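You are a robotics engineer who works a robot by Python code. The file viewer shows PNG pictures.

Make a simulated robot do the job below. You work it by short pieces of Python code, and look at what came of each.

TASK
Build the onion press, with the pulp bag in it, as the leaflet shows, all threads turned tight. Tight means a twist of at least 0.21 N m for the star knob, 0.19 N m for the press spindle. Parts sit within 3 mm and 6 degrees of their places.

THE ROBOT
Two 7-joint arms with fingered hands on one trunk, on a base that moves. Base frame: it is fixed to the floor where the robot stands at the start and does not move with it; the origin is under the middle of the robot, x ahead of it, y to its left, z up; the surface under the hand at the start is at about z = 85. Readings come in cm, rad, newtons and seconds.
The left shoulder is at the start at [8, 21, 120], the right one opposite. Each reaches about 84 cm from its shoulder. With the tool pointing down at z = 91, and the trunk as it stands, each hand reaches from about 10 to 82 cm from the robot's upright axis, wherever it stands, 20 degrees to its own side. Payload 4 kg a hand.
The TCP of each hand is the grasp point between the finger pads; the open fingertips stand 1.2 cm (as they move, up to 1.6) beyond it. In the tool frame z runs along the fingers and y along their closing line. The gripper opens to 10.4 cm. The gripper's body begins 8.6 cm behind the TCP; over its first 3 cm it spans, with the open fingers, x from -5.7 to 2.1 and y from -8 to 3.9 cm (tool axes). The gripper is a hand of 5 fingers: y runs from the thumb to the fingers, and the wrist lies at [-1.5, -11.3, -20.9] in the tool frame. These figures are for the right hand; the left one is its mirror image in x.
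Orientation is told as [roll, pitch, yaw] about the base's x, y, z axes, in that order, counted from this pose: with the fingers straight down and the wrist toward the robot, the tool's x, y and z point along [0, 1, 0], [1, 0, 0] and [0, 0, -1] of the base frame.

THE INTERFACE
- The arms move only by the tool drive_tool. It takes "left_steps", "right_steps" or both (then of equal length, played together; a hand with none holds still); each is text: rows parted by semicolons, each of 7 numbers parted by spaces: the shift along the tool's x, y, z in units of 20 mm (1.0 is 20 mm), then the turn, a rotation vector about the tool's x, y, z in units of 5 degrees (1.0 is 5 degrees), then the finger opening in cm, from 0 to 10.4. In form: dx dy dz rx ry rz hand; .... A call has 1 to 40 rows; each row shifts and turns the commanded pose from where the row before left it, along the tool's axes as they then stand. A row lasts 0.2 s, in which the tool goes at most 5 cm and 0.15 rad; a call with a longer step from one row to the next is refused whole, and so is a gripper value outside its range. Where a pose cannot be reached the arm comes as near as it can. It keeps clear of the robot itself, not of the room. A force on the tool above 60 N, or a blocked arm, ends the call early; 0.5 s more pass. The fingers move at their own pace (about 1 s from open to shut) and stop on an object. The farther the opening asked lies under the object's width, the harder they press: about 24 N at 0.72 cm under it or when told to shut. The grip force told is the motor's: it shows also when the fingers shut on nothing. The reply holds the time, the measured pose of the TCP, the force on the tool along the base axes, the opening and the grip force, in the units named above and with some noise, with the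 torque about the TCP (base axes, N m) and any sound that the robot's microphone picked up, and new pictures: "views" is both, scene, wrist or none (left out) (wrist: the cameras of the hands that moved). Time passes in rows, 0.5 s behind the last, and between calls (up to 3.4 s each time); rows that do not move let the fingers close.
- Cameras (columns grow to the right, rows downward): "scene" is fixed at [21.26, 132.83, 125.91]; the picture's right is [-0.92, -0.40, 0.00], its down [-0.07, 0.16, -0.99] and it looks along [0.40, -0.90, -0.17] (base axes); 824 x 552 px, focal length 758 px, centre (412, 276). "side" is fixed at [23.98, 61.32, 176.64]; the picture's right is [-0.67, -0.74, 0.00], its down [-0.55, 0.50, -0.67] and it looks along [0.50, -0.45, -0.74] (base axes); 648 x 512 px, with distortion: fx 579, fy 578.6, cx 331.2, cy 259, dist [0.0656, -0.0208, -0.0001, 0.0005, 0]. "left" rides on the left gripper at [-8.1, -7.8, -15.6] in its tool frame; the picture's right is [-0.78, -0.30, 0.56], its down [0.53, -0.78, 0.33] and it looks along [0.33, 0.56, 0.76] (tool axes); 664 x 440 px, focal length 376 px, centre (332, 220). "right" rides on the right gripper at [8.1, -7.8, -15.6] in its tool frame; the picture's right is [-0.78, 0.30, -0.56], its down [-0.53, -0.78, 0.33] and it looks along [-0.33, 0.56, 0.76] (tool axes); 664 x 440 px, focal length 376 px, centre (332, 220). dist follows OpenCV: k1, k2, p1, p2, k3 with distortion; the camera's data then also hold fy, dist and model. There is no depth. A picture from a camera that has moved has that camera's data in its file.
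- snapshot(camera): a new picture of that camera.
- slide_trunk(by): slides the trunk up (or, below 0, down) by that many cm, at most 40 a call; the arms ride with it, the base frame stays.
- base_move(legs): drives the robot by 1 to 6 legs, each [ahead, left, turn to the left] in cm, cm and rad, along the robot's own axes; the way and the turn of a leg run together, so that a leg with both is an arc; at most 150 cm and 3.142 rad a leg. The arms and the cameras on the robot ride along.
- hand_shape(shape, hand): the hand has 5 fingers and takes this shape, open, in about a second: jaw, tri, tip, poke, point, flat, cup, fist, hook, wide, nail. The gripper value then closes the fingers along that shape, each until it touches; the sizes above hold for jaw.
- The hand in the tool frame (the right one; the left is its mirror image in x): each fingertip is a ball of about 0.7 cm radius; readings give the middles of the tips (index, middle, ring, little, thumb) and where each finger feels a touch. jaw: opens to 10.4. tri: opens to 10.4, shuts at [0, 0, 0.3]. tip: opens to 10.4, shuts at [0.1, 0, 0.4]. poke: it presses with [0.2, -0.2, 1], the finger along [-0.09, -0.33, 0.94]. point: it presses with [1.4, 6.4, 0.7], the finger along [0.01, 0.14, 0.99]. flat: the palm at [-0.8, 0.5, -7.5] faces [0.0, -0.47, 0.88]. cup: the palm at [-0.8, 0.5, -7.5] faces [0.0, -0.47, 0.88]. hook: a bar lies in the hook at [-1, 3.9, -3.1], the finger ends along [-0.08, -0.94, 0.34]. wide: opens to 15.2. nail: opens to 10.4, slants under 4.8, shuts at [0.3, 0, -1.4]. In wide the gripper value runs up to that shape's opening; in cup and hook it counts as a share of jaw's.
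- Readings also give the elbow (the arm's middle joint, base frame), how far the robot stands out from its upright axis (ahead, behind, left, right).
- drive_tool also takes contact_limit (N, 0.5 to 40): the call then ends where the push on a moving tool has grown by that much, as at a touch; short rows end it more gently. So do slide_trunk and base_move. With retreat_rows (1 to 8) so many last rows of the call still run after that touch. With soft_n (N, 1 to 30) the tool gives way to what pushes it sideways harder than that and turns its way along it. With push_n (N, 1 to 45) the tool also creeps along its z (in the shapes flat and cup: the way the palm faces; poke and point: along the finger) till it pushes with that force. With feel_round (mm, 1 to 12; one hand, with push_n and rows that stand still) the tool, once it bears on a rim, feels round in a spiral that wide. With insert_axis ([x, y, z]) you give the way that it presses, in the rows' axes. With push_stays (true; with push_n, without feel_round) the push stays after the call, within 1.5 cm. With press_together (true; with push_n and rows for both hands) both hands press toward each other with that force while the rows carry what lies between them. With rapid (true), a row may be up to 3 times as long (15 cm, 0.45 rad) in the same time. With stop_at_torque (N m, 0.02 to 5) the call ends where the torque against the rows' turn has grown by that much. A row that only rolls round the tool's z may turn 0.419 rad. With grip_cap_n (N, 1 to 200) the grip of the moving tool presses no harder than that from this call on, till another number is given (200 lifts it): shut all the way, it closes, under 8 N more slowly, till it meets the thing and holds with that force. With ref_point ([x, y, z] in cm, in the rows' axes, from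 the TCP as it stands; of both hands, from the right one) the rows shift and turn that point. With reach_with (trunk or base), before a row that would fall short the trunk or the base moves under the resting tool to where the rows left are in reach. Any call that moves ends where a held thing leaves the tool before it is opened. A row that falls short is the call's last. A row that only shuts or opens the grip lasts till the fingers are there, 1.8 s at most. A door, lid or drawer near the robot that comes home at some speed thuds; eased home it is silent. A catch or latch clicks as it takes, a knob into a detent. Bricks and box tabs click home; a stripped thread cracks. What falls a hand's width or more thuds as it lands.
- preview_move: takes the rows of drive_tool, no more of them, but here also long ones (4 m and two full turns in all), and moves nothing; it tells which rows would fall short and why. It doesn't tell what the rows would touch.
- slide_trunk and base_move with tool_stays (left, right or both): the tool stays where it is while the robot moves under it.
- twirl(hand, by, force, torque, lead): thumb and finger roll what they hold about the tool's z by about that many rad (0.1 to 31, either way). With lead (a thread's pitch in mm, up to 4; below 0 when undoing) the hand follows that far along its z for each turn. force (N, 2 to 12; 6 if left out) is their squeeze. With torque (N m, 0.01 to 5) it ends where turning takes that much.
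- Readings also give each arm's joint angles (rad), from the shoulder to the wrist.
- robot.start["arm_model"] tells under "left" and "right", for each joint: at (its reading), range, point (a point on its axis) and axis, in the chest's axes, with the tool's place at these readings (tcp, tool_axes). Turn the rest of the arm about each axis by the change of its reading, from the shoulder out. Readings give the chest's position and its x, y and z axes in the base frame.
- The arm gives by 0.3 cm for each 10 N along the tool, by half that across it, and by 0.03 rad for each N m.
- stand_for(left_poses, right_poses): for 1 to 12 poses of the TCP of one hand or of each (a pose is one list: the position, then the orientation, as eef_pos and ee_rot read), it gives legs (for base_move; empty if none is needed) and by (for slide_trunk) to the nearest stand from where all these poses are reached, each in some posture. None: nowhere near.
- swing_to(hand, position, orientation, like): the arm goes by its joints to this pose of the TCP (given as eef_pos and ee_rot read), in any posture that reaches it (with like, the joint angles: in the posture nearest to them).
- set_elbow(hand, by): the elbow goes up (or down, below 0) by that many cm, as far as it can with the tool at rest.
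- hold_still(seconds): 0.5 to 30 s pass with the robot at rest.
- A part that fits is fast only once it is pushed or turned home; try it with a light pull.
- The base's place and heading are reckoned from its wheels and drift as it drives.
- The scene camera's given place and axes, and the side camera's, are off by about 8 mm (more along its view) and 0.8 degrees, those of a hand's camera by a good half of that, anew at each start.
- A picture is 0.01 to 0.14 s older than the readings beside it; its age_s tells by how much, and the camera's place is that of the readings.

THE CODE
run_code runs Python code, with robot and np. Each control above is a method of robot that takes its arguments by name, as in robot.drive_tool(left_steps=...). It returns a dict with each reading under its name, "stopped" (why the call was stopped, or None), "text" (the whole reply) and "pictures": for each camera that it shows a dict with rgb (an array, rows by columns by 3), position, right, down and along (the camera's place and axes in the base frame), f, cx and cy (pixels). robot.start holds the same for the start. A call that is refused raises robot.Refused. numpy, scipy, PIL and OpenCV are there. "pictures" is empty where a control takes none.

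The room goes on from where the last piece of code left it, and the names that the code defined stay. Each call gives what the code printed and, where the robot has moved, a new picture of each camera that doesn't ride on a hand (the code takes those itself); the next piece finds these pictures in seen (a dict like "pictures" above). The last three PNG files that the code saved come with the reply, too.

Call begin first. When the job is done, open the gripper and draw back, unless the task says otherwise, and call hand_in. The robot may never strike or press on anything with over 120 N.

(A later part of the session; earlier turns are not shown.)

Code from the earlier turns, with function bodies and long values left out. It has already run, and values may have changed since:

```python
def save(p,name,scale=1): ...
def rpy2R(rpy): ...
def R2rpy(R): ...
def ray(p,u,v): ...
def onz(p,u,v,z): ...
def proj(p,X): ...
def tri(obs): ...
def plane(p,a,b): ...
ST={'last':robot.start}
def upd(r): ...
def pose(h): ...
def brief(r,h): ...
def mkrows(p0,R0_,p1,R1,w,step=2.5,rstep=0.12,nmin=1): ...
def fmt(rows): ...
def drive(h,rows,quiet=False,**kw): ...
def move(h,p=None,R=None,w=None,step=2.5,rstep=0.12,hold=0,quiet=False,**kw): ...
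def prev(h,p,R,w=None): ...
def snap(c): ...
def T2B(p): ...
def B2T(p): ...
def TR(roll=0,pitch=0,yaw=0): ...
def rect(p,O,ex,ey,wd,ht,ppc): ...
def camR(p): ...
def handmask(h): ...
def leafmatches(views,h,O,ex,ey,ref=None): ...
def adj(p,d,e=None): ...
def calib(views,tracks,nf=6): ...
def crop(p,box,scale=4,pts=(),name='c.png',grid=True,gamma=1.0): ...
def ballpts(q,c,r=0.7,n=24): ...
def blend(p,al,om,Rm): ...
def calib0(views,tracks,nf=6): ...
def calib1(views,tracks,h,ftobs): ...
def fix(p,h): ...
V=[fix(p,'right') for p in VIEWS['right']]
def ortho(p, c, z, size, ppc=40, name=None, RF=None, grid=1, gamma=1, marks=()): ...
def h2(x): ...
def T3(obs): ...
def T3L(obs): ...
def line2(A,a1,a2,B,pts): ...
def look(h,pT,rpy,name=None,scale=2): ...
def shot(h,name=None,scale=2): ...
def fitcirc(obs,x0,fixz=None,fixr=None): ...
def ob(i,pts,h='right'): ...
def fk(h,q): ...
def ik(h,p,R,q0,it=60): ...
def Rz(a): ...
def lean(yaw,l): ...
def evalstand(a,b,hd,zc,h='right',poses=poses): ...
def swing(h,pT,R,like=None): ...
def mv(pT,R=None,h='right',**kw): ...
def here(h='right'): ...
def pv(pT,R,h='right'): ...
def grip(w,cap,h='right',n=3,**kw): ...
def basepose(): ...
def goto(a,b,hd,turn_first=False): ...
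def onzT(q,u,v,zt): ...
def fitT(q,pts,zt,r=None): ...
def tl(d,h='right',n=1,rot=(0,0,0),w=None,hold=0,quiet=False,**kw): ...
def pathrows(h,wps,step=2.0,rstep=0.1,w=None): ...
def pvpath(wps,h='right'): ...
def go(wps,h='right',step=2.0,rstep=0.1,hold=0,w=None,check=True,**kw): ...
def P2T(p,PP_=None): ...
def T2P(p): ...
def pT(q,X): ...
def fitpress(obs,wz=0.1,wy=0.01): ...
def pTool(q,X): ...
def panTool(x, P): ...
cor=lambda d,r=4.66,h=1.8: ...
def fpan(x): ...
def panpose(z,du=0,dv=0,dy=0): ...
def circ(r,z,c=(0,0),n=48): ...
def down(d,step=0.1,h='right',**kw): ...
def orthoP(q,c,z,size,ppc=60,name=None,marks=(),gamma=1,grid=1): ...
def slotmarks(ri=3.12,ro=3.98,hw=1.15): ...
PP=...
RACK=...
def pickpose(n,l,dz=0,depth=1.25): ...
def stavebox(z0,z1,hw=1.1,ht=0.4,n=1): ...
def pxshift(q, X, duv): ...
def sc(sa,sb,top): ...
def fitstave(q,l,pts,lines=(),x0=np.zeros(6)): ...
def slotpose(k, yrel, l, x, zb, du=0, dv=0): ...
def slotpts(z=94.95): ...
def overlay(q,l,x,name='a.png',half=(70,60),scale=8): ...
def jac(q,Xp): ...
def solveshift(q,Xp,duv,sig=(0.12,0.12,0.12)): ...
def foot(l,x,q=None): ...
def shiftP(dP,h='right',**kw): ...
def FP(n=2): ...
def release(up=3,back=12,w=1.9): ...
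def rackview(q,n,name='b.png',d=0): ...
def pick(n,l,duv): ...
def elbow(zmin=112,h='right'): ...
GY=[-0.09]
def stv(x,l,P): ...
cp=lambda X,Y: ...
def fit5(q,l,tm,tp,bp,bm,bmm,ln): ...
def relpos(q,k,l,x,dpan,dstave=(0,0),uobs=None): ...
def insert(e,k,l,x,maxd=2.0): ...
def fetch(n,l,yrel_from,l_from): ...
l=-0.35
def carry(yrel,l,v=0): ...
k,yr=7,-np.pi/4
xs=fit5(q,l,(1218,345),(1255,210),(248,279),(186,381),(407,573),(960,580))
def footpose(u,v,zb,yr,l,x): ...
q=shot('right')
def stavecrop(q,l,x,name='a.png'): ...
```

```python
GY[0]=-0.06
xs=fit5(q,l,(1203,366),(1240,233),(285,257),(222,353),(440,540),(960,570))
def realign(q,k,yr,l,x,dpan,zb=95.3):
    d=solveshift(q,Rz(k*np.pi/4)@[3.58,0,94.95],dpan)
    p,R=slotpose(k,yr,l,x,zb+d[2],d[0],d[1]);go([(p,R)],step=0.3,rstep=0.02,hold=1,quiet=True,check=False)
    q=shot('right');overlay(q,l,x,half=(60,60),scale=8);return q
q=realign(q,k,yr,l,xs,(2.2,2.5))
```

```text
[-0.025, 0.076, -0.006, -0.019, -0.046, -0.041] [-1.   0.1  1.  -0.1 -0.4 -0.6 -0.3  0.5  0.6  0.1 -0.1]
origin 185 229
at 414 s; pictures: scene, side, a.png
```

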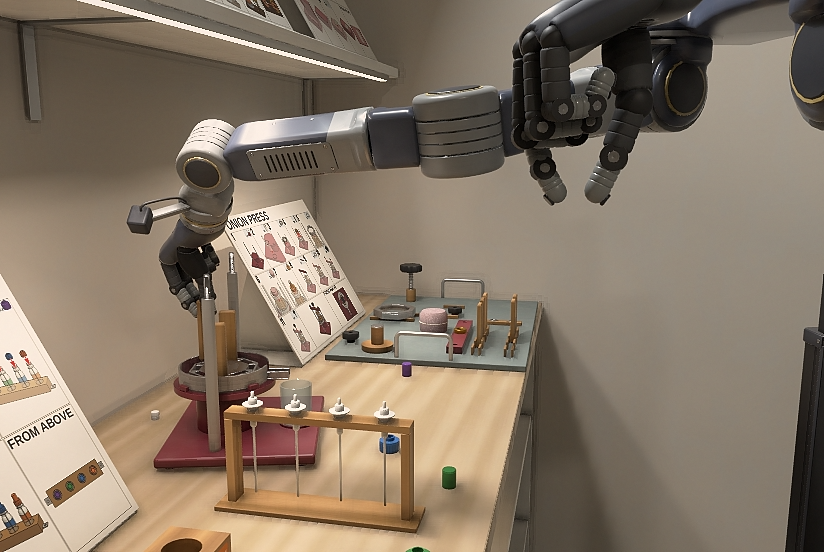

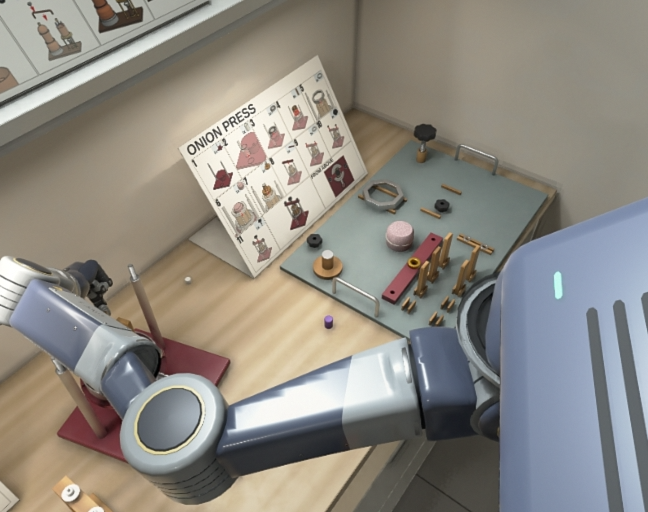

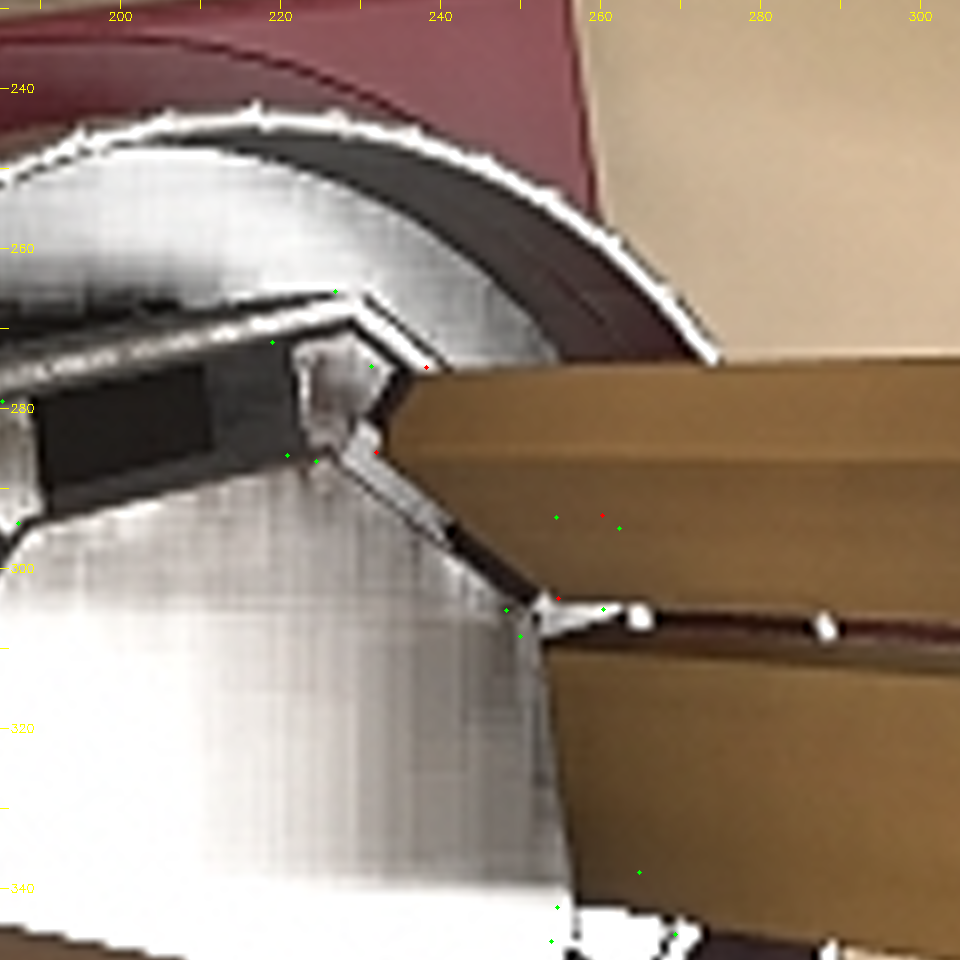

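```python
e=relpos(q,k,l,xs,(2.5,-0.4),(0,0.2))
q,f=insert(e,k,l,xs)
```

```text
by readings [ 0.05 -0.03  0.53] corrected [0.04 0.1  0.43]
right pos [ 88.62  51.12 102.58] rot [-0.332, 0.041, -0.267] F [-0.8, -0.4, 1.4] T [-0.01, 0.0, 0.01] w 0.18 g 7.8 stop stopped in row 7 (right hand): the force on the tool changed by as much as was asked; the commanded pose now lies on the row's line, as far along as the tool got
   > right_touch: [[0.98, 0.41, 0.27], [-0.78, 0.42, 0.5], -, -, [0.02, -0.37, 0.24]]
   > right joints allow a turn about the tool's z of: [0.524, -1.571]
   > stopped in row 7 (right hand): the force on the tool changed by as much as was asked; the commanded pose now lies on the row's line, as far along as the tool got
foot [ 2.43 -2.77 95.19] [0.11 0.02 0.93]
origin 195 239
at 419 s; pictures: scene, side, a.png
```

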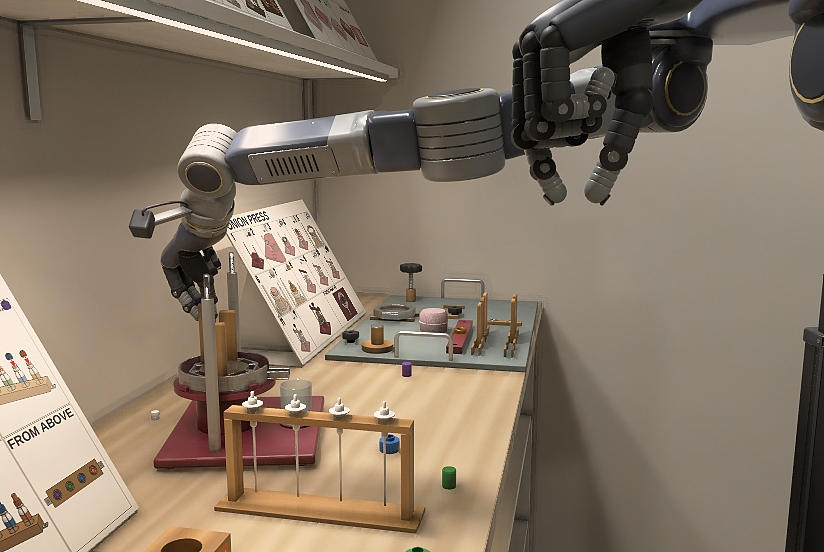

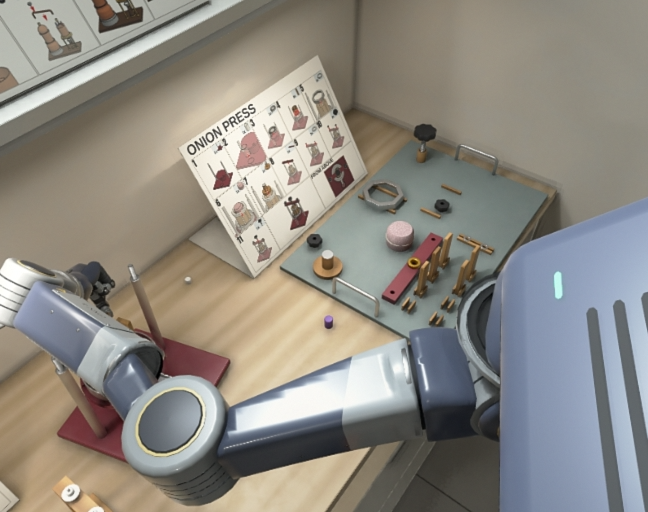

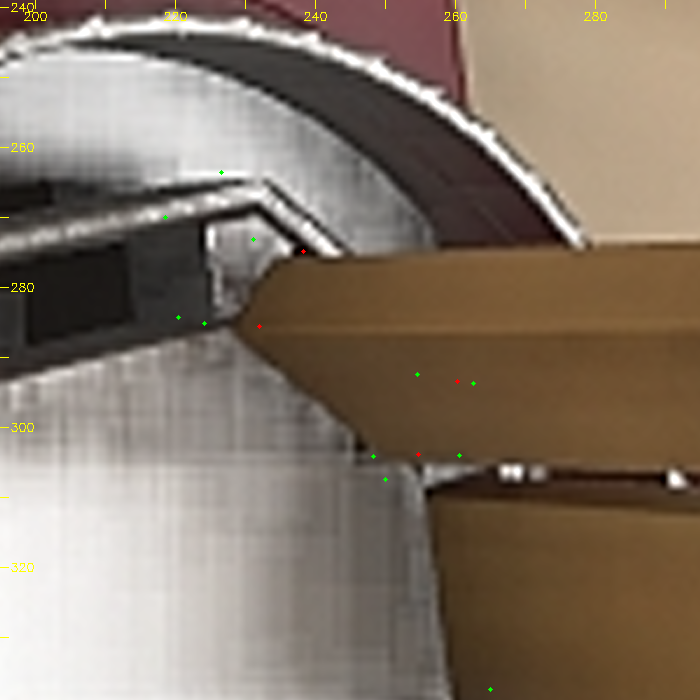

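```python
J=jac(q,Rz(k*np.pi/4)@[3.58,0,94.95]);d=np.linalg.solve(J[:,:2],[-5,-1]);print(J,d)
down(-0.5,quiet=True)
r=grip(0,14,n=3)
shiftP([-d[0],-d[1],0],hold=3,quiet=True)
q=shot('right');stavecrop(q,l,xs,'b.png');overlay(q,l,xs,half=(50,50),scale=8)
q2=shot('right');q2=shot('right');stavecrop(q2,l,xs,'c.png')
```

```text
[[ -2.06 -12.56   9.36]
 [-15.18   3.43   0.12]] [0.15 0.37]
right pos [ 88.64  51.22 102.92] rot [-0.33, 0.042, -0.266] F [0.4, 0.2, -0.7] T [0.02, 0.03, 0.0] w 0.21 g 14.1 stop None
   > right_touch: [[0.78, 0.37, 0.28], [-0.8, 0.32, 0.37], -, -, [0.03, -0.38, 0.26]]
   > right joints allow a turn about the tool's z of: [0.524, -1.571]
origin 194 239
at 423 s; pictures: scene, side, b.png, a.png, c.png
```

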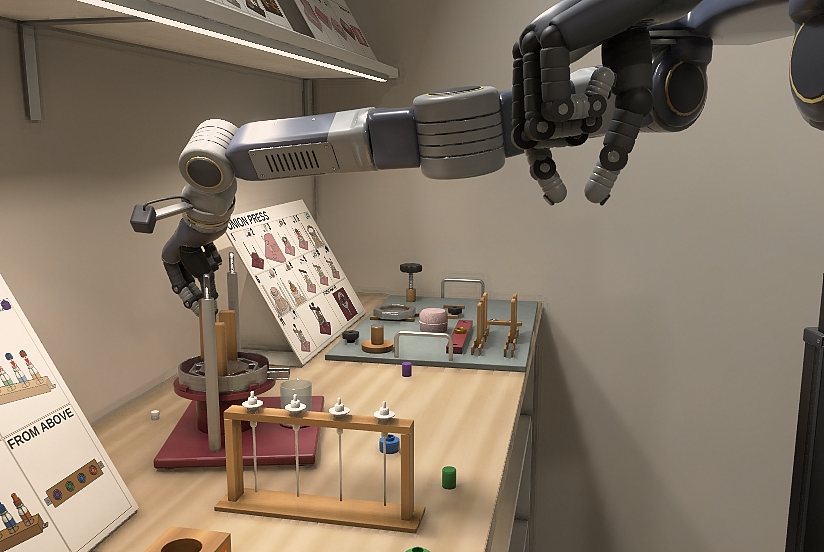

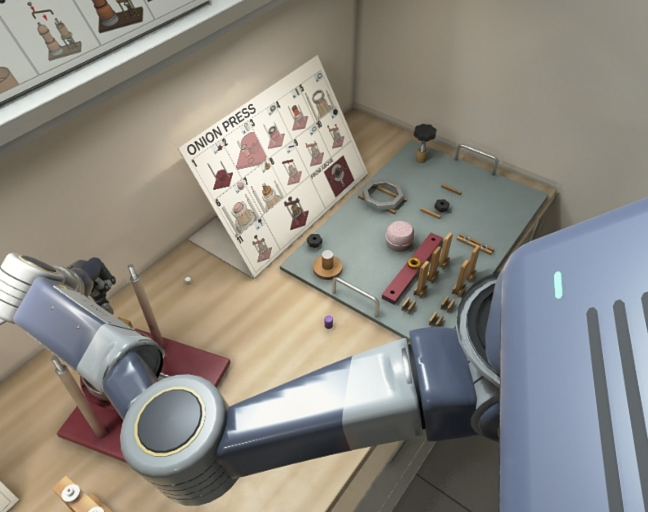

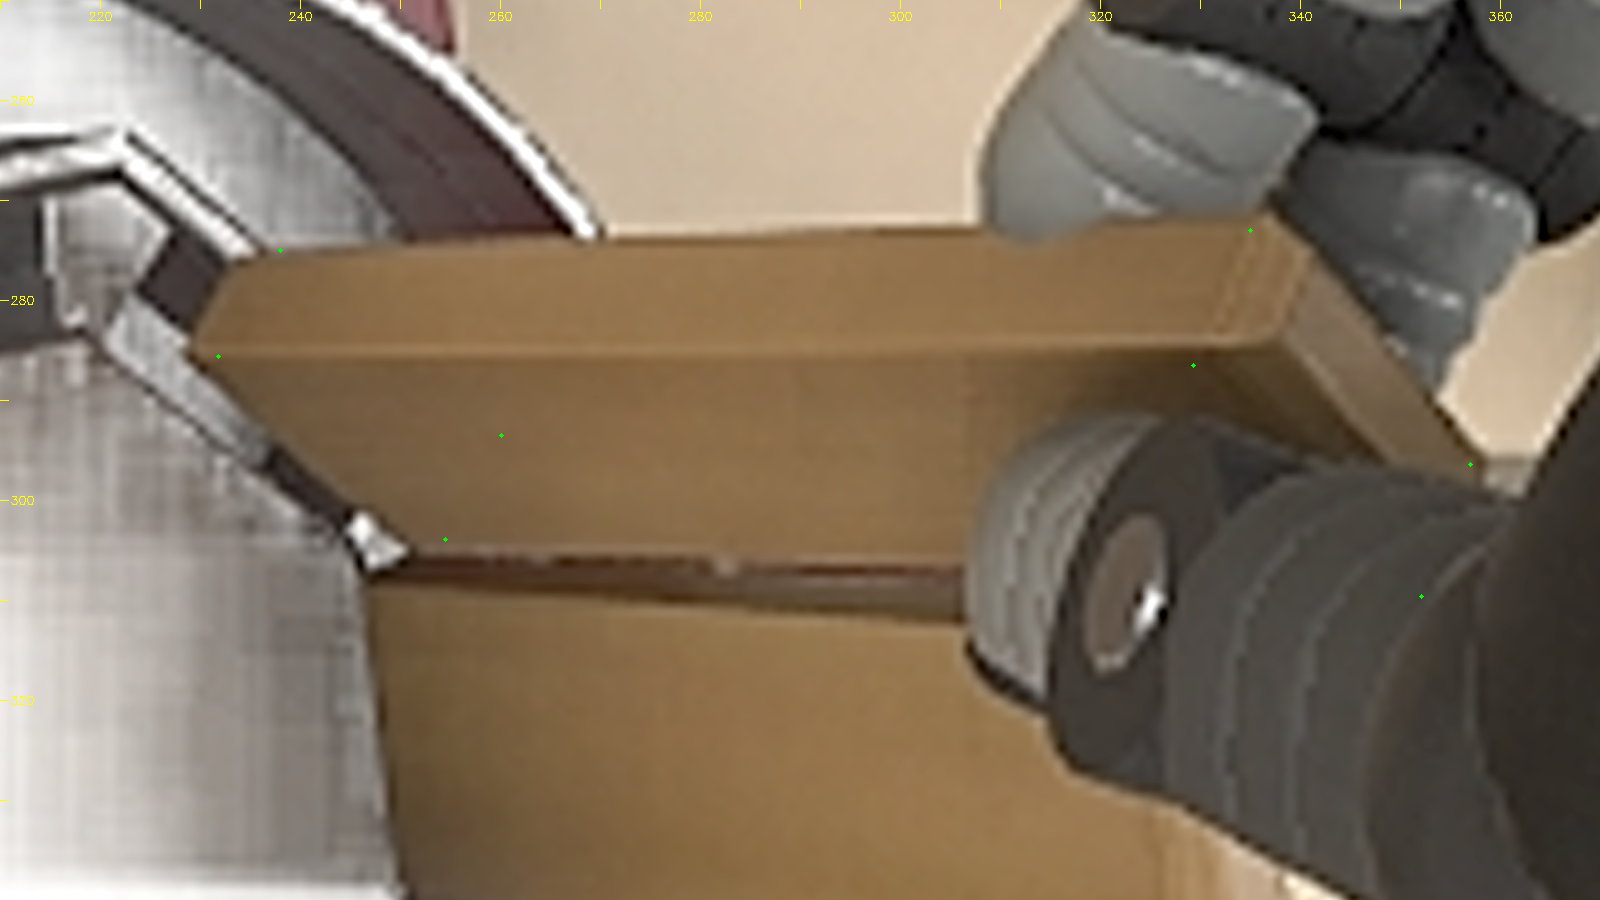

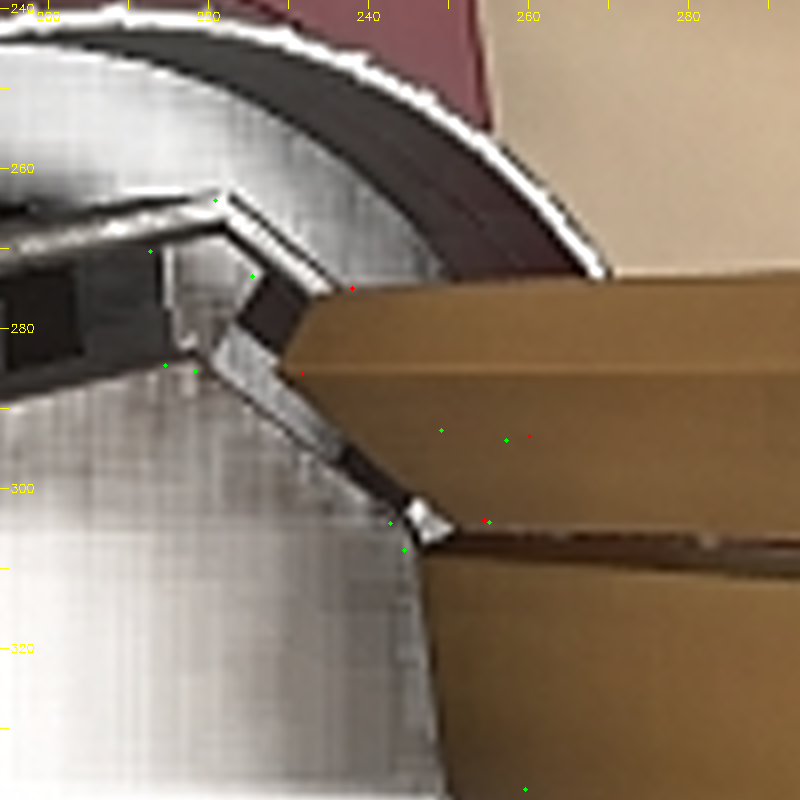

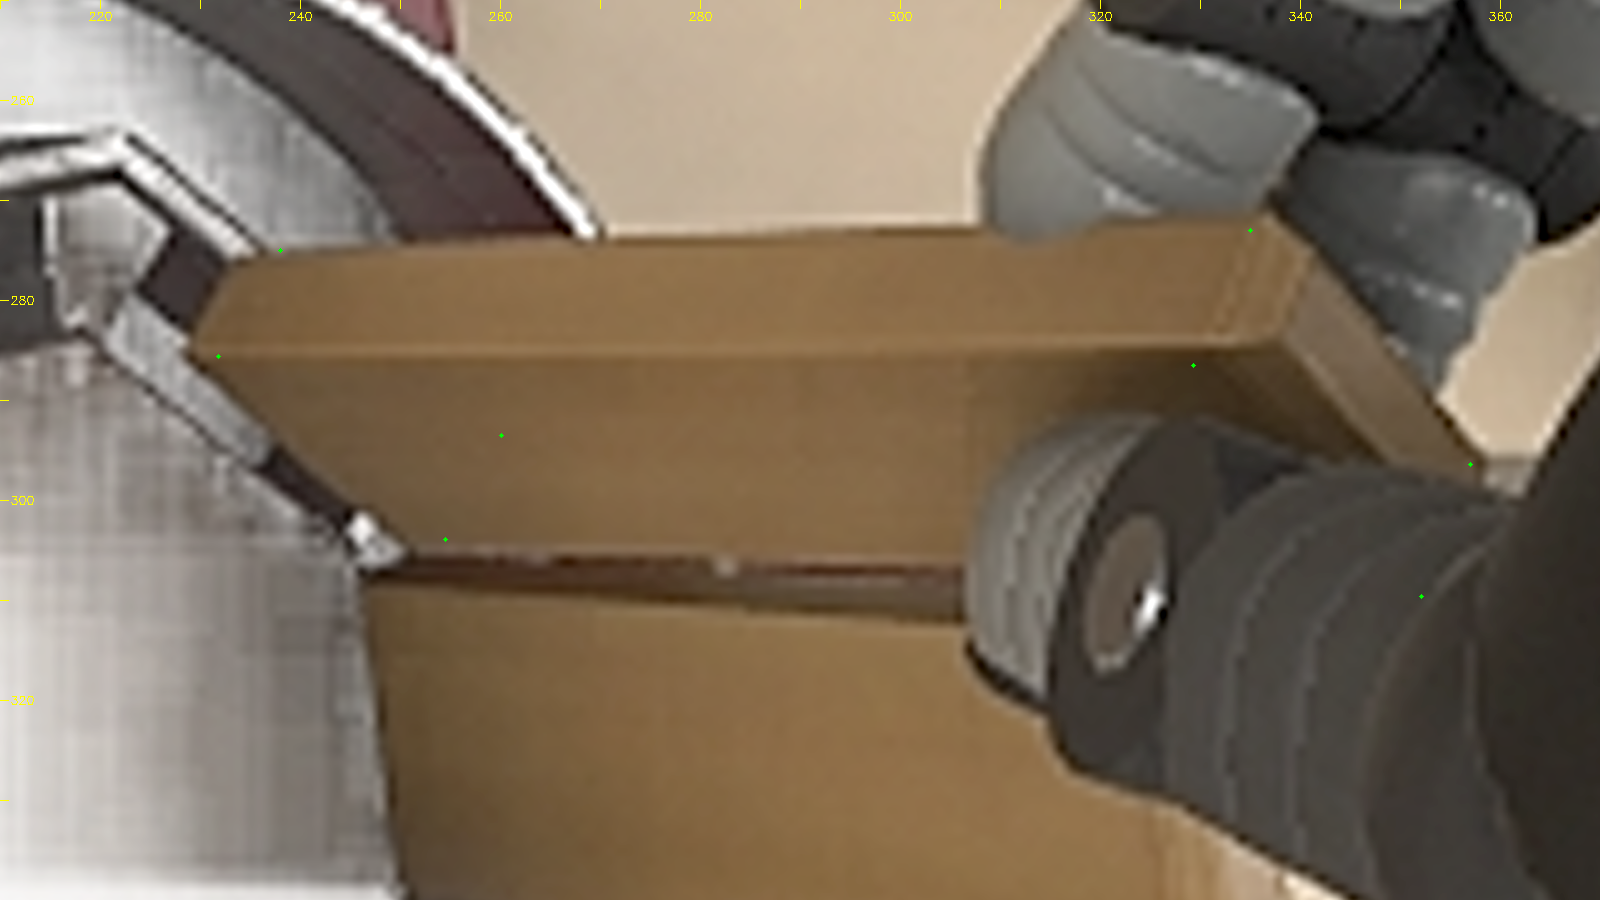

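```python
def relz(q,k,l,x,dpan,dstave,z):
    f=T2P(B2T(q['tcp']+q['R']@stv(x,l,[0,0,0])[0]));c=Rz(k*np.pi/4)@[3.58,0,94.95];e0=f-c
    J=jac(q,c);dz=z-e0[2];d=np.linalg.solve(J[:,:2],np.array(dstave)-dpan-J[:,2]*dz);print('by readings',e0,'corrected',e0+[*d,dz]);return e0+[*d,dz]
e=relz(q,k,l,xs,np.array([1.5,-1.2]),(-3.9,0.6),0.45)
q,f=insert(e,k,l,xs)
```

```text
by readings [-0.12 -0.43  0.55] corrected [-0.16 -0.07  0.45]
right pos [ 88.75  51.   101.  ] rot [-0.331, 0.042, -0.267] F [-0.9, -0.1, 1.9] T [-0.03, -0.01, 0.03] w 0.31 g 14.2 stop stopped in row 23 (right hand): the force on the tool changed by as much as was asked; the commanded pose now lies on the row's line, as far along as the tool got
   > right_touch: [[0.78, 0.53, 0.37], [-0.73, 0.41, 0.38], -, -, [0.02, -0.36, 0.3]]
   > right joints allow a turn about the tool's z of: [0.349, -1.571]
   > stopped in row 23 (right hand): the force on the tool changed by as much as was asked; the commanded pose now lies on the row's line, as far along as the tool got
foot [ 2.15 -2.94 93.66] [-0.09  0.1   1.42]
origin 195 239
at 430 s; pictures: scene, side, a.png
```

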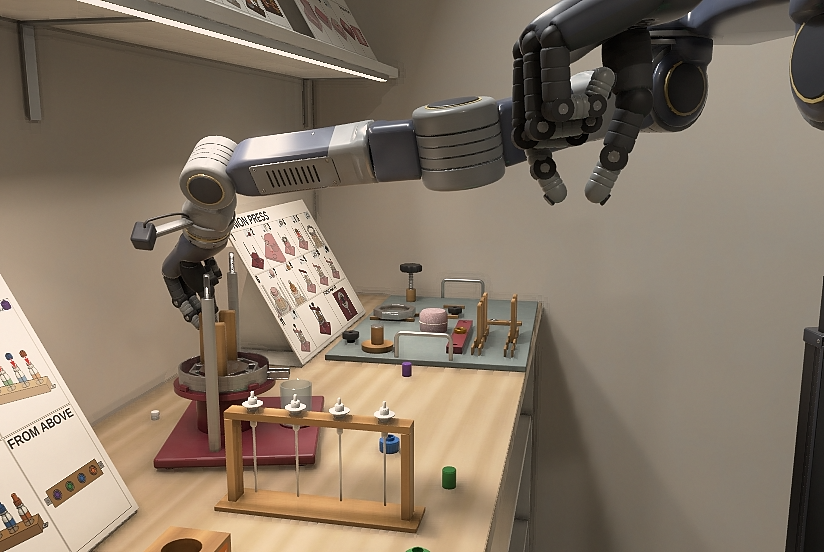

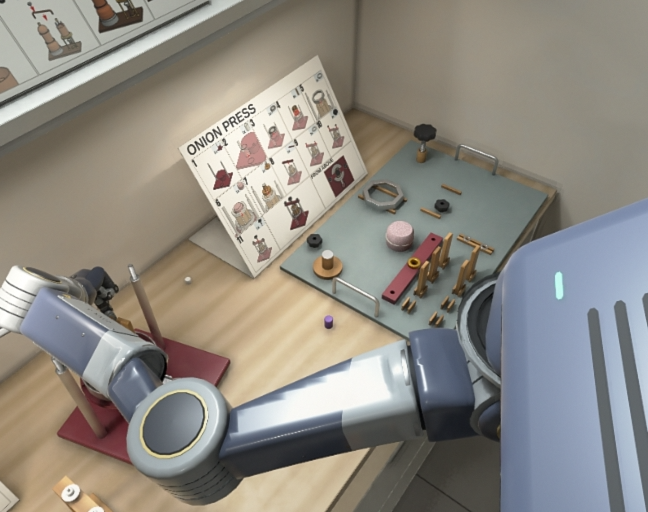

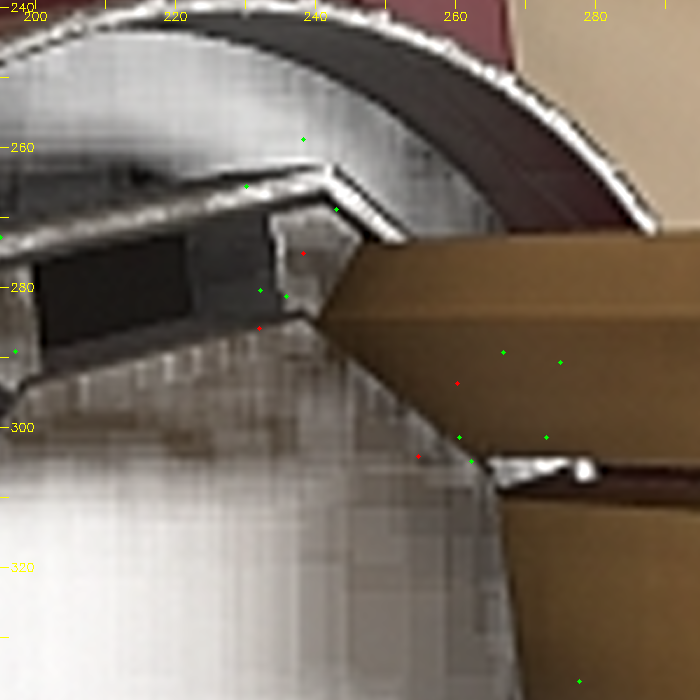

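```python
def release(up=3,w=1.9):
    tl([0,0,0],w=w,hold=2,quiet=True)
    p,R=here();P=T2P(p)
    r=go([(p+[0,0,up],R)],step=0.6,contact_limit=3,quiet=True,check=False)
    if r['stopped']: raise RuntimeError('touch')
    r=go([(P2T([min(P[0],0),0,P[2]+up+2]),R),(P2T([-12,0,P[2]+up+4]),R)],step=1.2,quiet=True)
    return r
release()
q=shot('right','a.png',1.5)
l=-0.15;q=fetch('b2',l,-np.pi/4,-0.35)
```

```text
every row is in reach
every row is in reach
right pos [66.95 -0.8  96.6 ] rot [-0.15, -0.001, 0.216] F [0.1, 0.4, -0.2] T [0.02, -0.01, -0.04] w 2.6 g 0.2 stop None
   > right joints allow a turn about the tool's z of: [5.411, -1.745]
joints [0.717, 1.393, 1.883, 1.485, -0.759, -1.44, -2.173] elbow [ 66.6   12.74 126.73]
origin 192 228
at 445 s; pictures: scene, side, a.png, b.png
```

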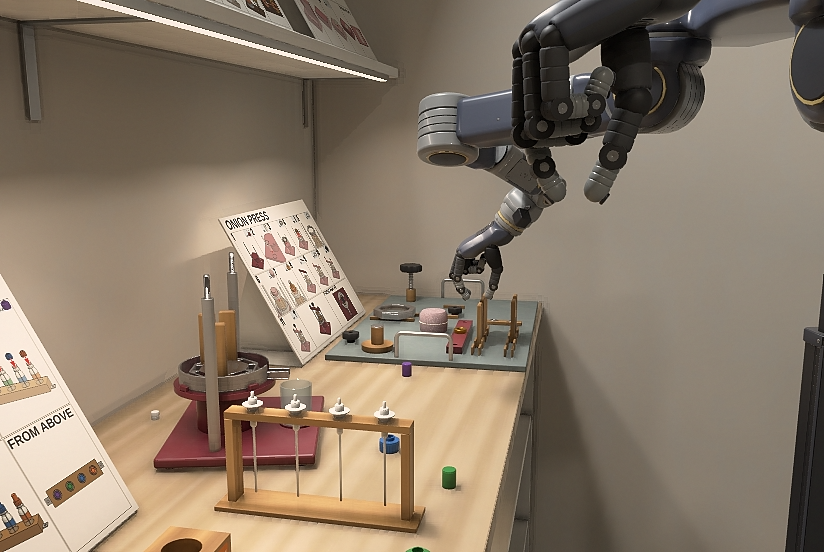

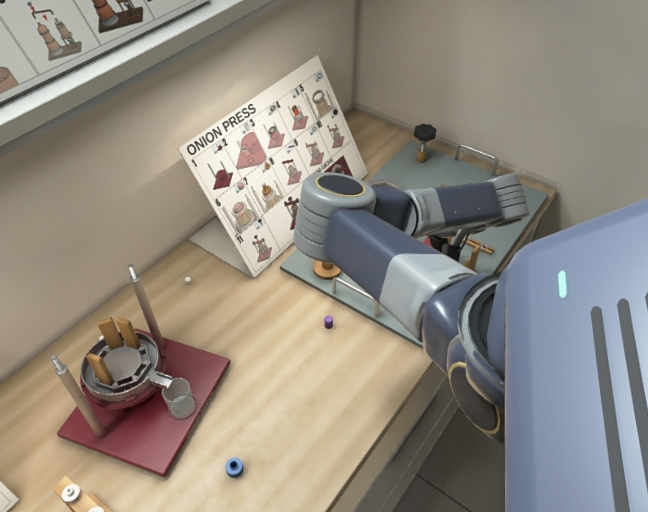

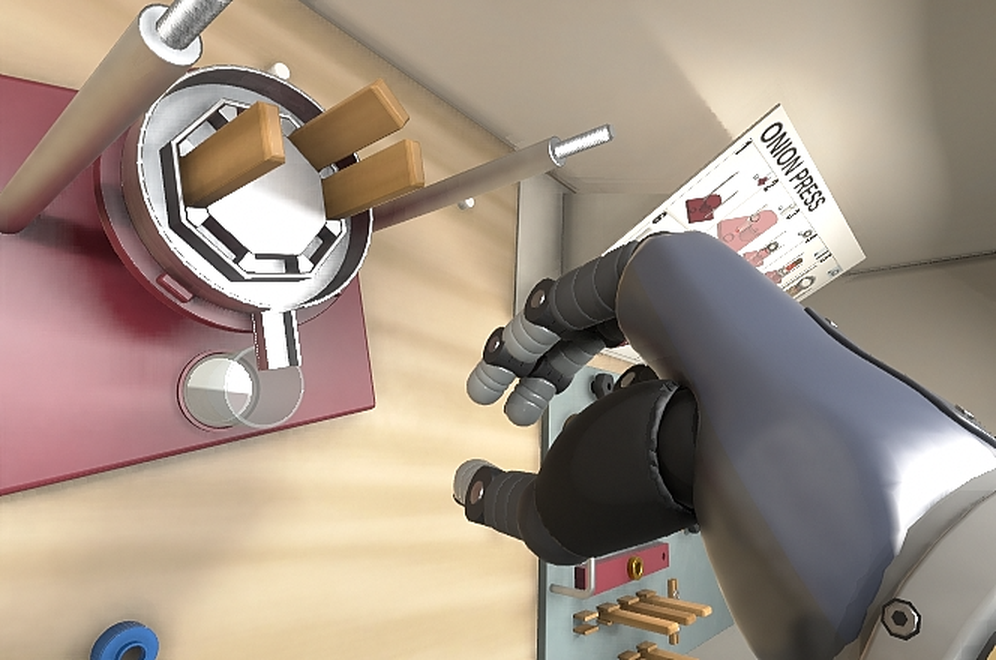

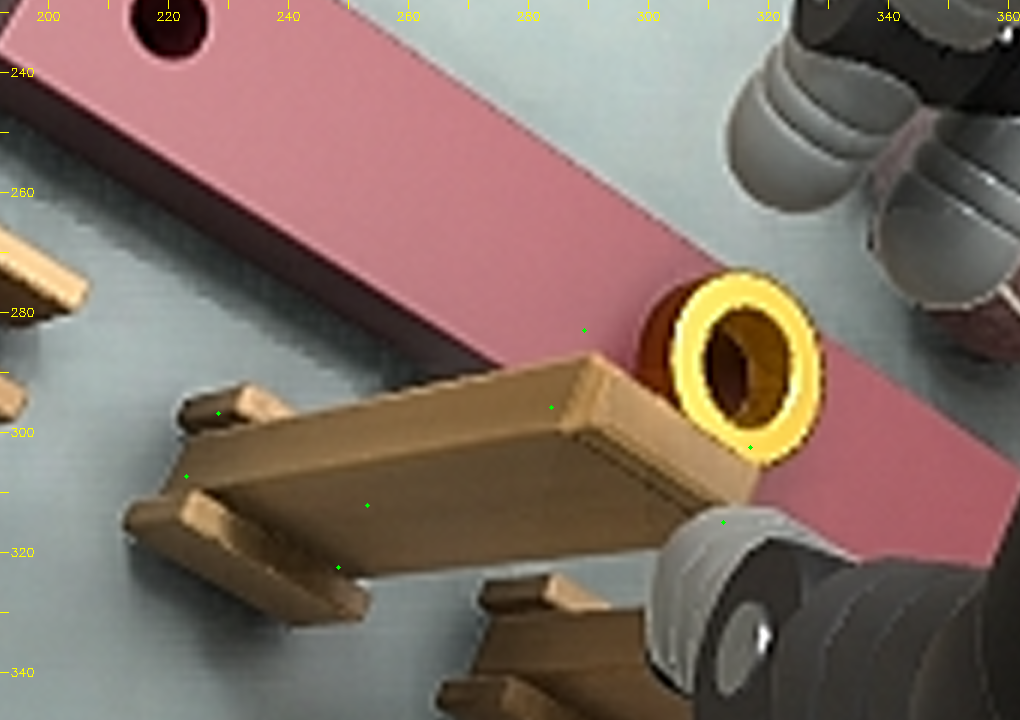

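```python
def pick(n,l,duv):
    d=pxshift(V[-1],RACK[n],duv);p,R=pickpose(n,l)
    r=go([(p+d,R)],step=0.4,contact_limit=3,hold=1,quiet=True,check=False)
    if r['stopped']: raise RuntimeError('touch')
    r=grip(0,8,quiet=True);r=grip(0,14,quiet=True);down(-2.0,step=0.4,quiet=True);return down(-10,step=1.5)
def hover(k,yr,l):
    yw=PP[2]+yr;z=np.zeros(6)
    t=[x for x in ST['last']['right_touch'] if isinstance(x,(list,tuple,np.ndarray))]
    if len(t)!=3: raise RuntimeError('grip')
    GY[0]=((t[0][1]+t[1][1])/2+t[2][1])/2
    go([([68,0,110],lean(yw*0.2,l)),([76,14,110],lean(yw*0.6,l)),footpose(-12,0,100,yr,l,z)],quiet=True);elbow(112)
    c=Rz(k*np.pi/4)@[3.58,0,0]
    wps=[footpose(-6,0,100,yr,l,z),footpose(c[0]*0.3,c[1]*0.3,100,yr,l,z),slotpose(k,yr,l,z,99.5),slotpose(k,yr,l,z,96.0)]
    r=go(wps,step=0.8,contact_limit=3,hold=1)
    q=shot('right');stavecrop(q,l,z);overlay(q,l,z,'b.png',half=(70,70),scale=7);return q
pick('b2',l,(1.0,3.8));elbow(110)
k,yr=0,0
q=hover(k,yr,l)
```

```text
right pos [ 66.39  -0.83 105.82] rot [-0.15, -0.003, 0.216] F [0.2, 0.0, -0.7] T [0.01, 0.01, 0.01] w 0.49 g 14.1 stop None
   > right_touch: [[0.79, 0.35, 0.37], [-0.96, 0.57, 0.23], -, -, [-0.08, -0.32, 0.26]]
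   > right joints allow a turn about the tool's z of: [1.396, -1.571]
joints [0.695, 1.567, 1.742, 1.587, -0.922, -1.576, -2.101] elbow [ 67.04  13.15 131.69]
every row is in reach
joints [-0.787, 1.632, 1.775, 1.843, -0.997, -0.963, -1.319] elbow [ 50.82  50.5  134.56]
every row is in reach
right pos [ 88.32  53.95 103.4 ] rot [-0.144, -0.001, 0.479] F [0.0, -0.2, -0.2] T [0.01, 0.04, 0.0] w 0.3 g 14.1 stop None
   > right_touch: [[0.95, 0.4, 0.38], [-0.79, 0.4, 0.32], -, -, [0.04, -0.47, 0.32]]
   > right joints allow a turn about the tool's z of: [1.571, -1.222]
origin 186 231
at 468 s; pictures: scene, side, a.png, b.png
```

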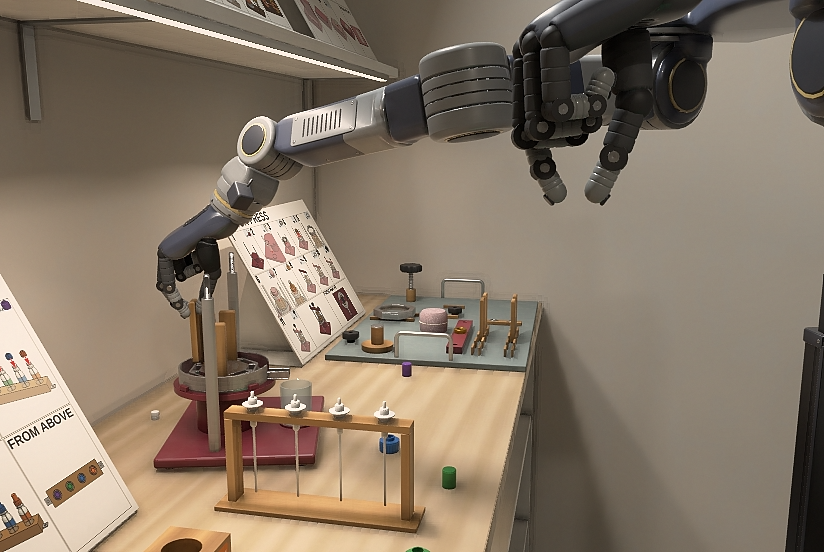

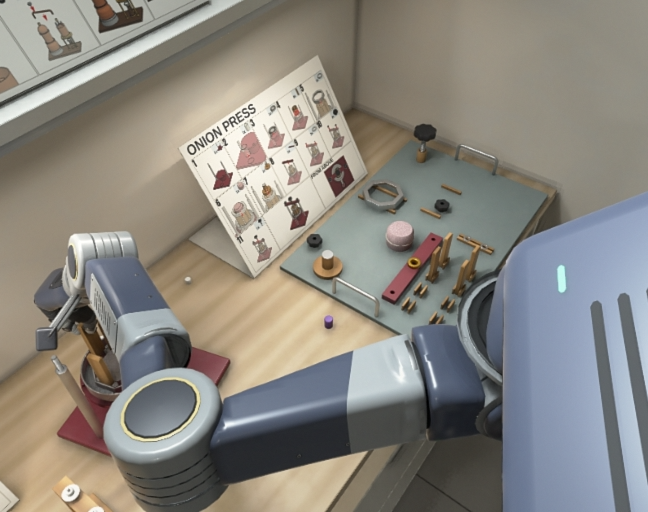

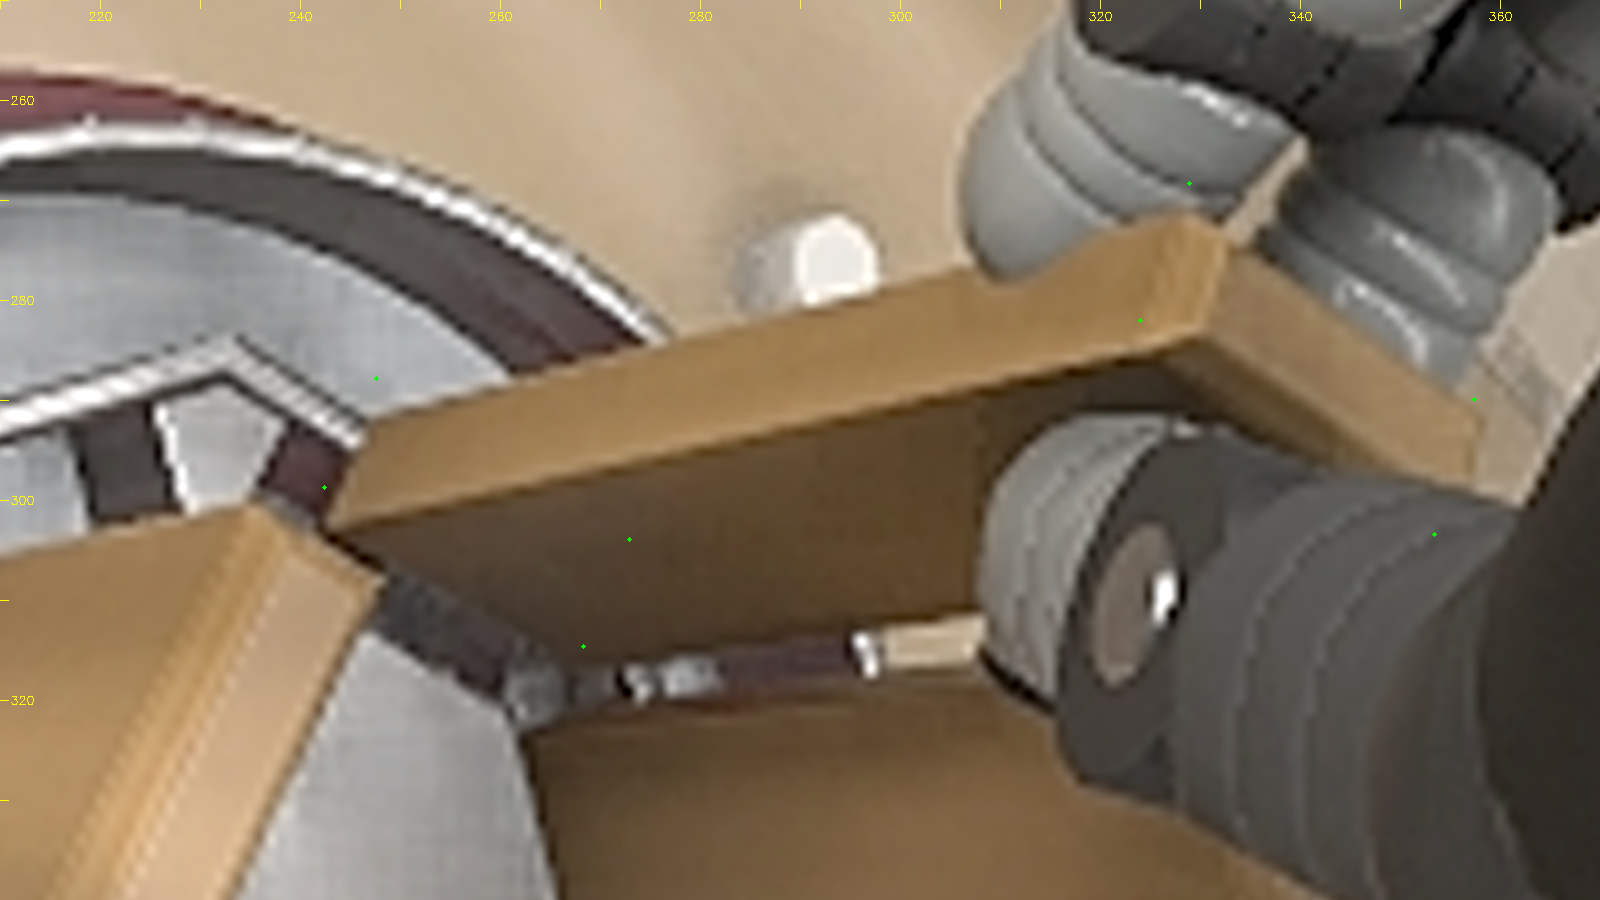

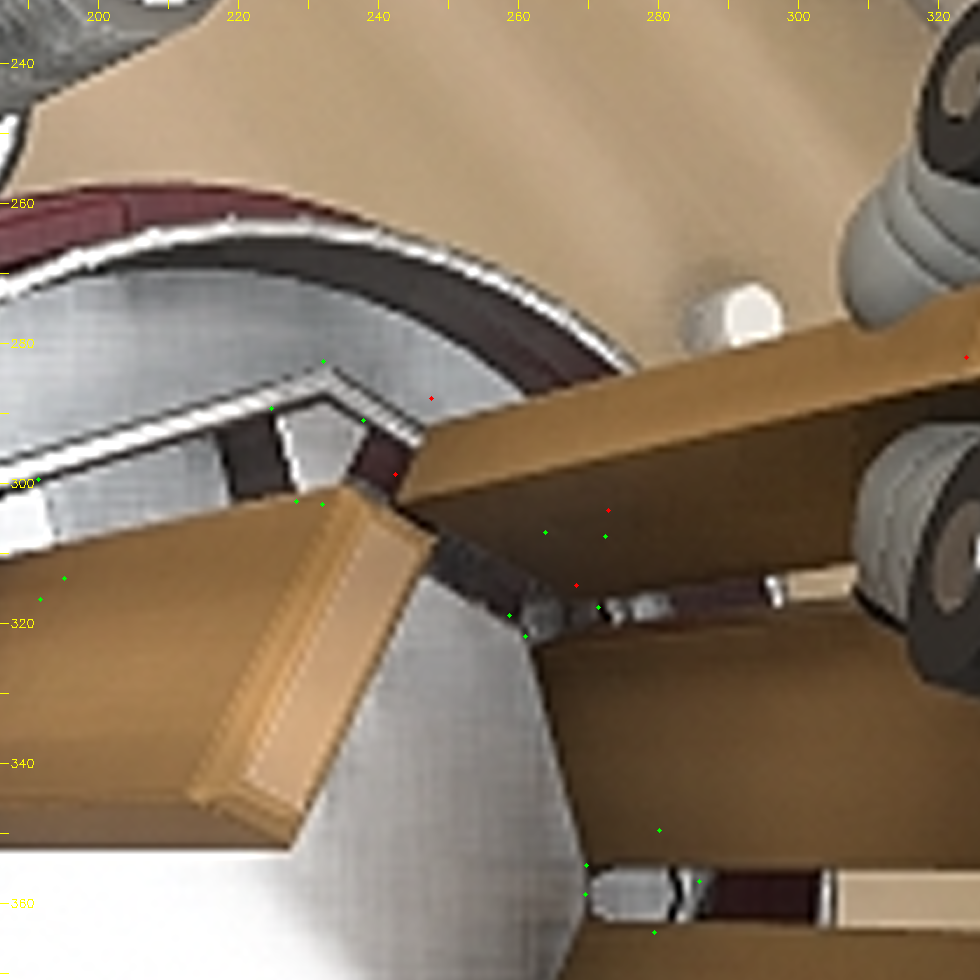

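```python
GY[0]=-0.03
xs=fit5(q,l,(1140,356),(1175,215),(372,425),(326,530),(575,665),(970,612))
q=realign(q,k,yr,l,xs,(1.3,0.7))
```

```text
[-0.017, 0.095, 0.091, -0.003, 0.012, 0.053] [-0.3  0.   0.3 -0.1 -0.6 -0.8 -0.6 -0.   1.1  0.6 -0.3]
origin 196 245
at 469 s; pictures: scene, side, a.png
```

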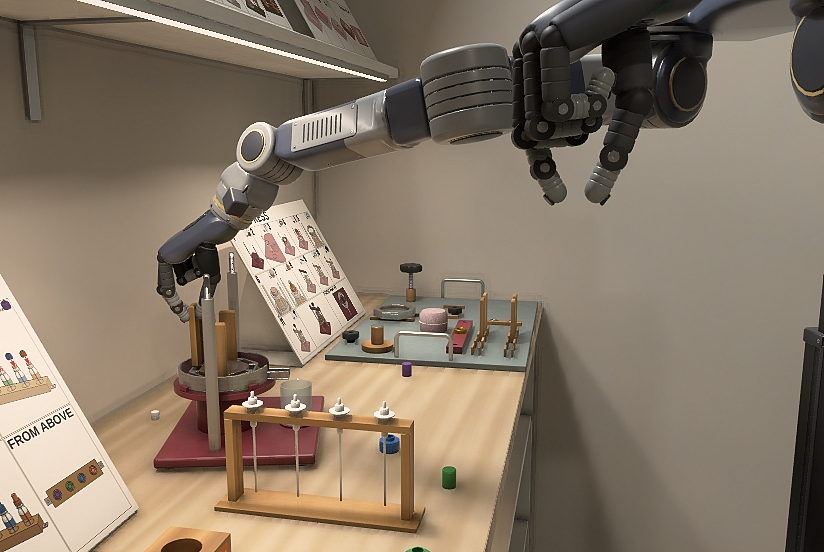

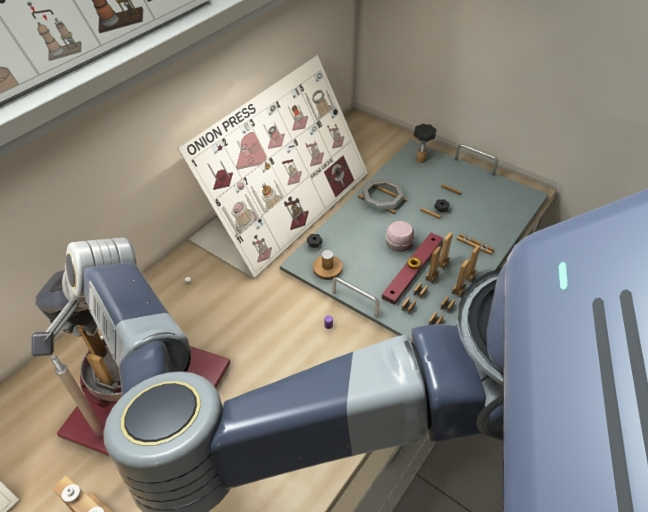

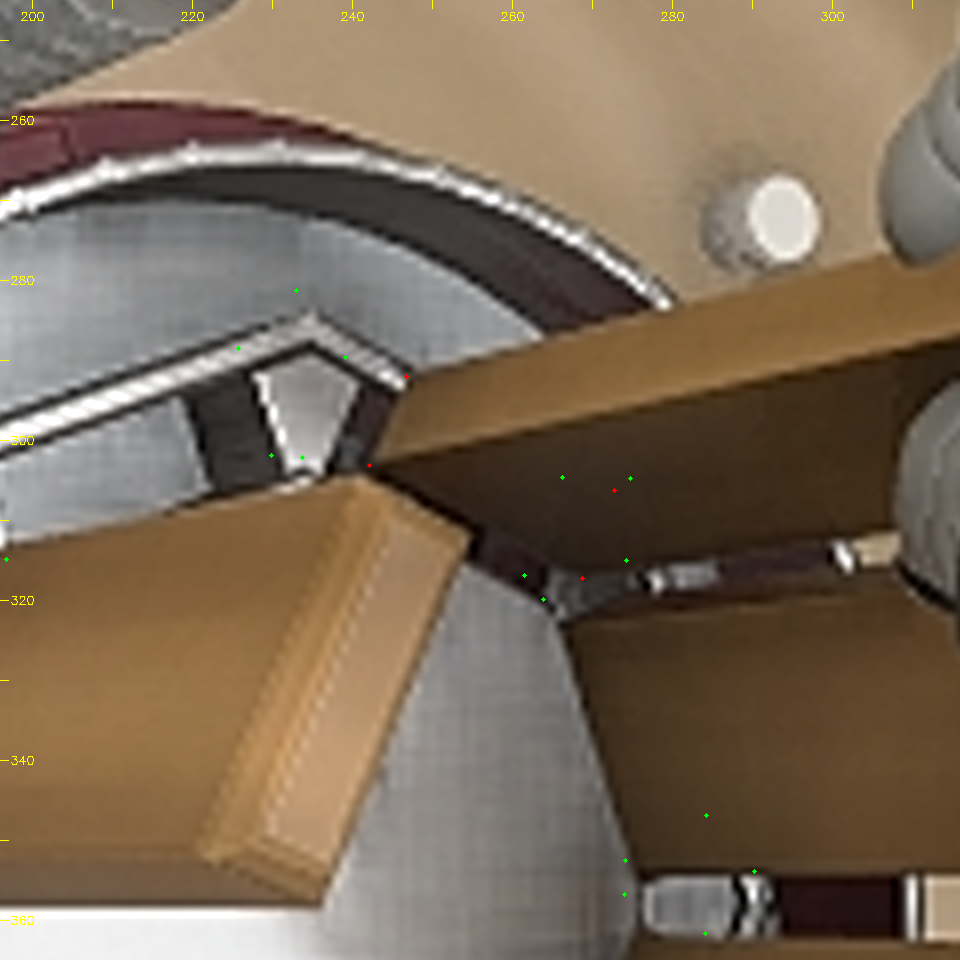

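```python
e=relpos(q,k,l,xs,(2.2,2.5),(0.3,-0.3))
q,f=insert(e,k,l,xs)
if f[2]<93.95:
    release();shot('right','c.png',1.5)
    q=fetch('f3',l,yr,l)
```

```text
by readings [-0.02 -0.29  0.37] corrected [ 0.1  -0.11  0.32]
right pos [ 88.26  53.89 101.1 ] rot [-0.15, -0.007, 0.433] F [0.7, -0.1, 1.5] T [0.04, -0.04, 0.01] w 0.4 g 14.1 stop stopped in row 21 (right hand): the force on the tool changed by as much as was asked; the commanded pose now lies on the row's line, as far along as the tool got
   > right_touch: [[0.85, 0.4, 0.44], [-0.86, 0.37, 0.34], -, -, [-0.01, -0.33, 0.29]]
   > right joints allow a turn about the tool's z of: [1.396, -1.222]
   > stopped in row 21 (right hand): the force on the tool changed by as much as was asked; the commanded pose now lies on the row's line, as far along as the tool got
foot [ 3.49 -0.16 93.59] [ 0.14 -0.44  1.86]
origin 206 254
every row is in reach
every row is in reach
right pos [61.79 -6.55 96.26] rot [-0.143, 0.001, 0.21] F [-0.4, -0.6, 0.2] T [0.0, 0.01, 0.01] w 2.57 g 0.0 stop None
   > right joints allow a turn about the tool's z of: [5.934, -1.571]
joints [0.953, 1.36, 1.827, 1.365, -0.787, -1.531, -2.232] elbow [ 63.22   6.71 125.63]
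origin 200 226
at 492 s; pictures: scene, side, a.png, c.png, b.png
```

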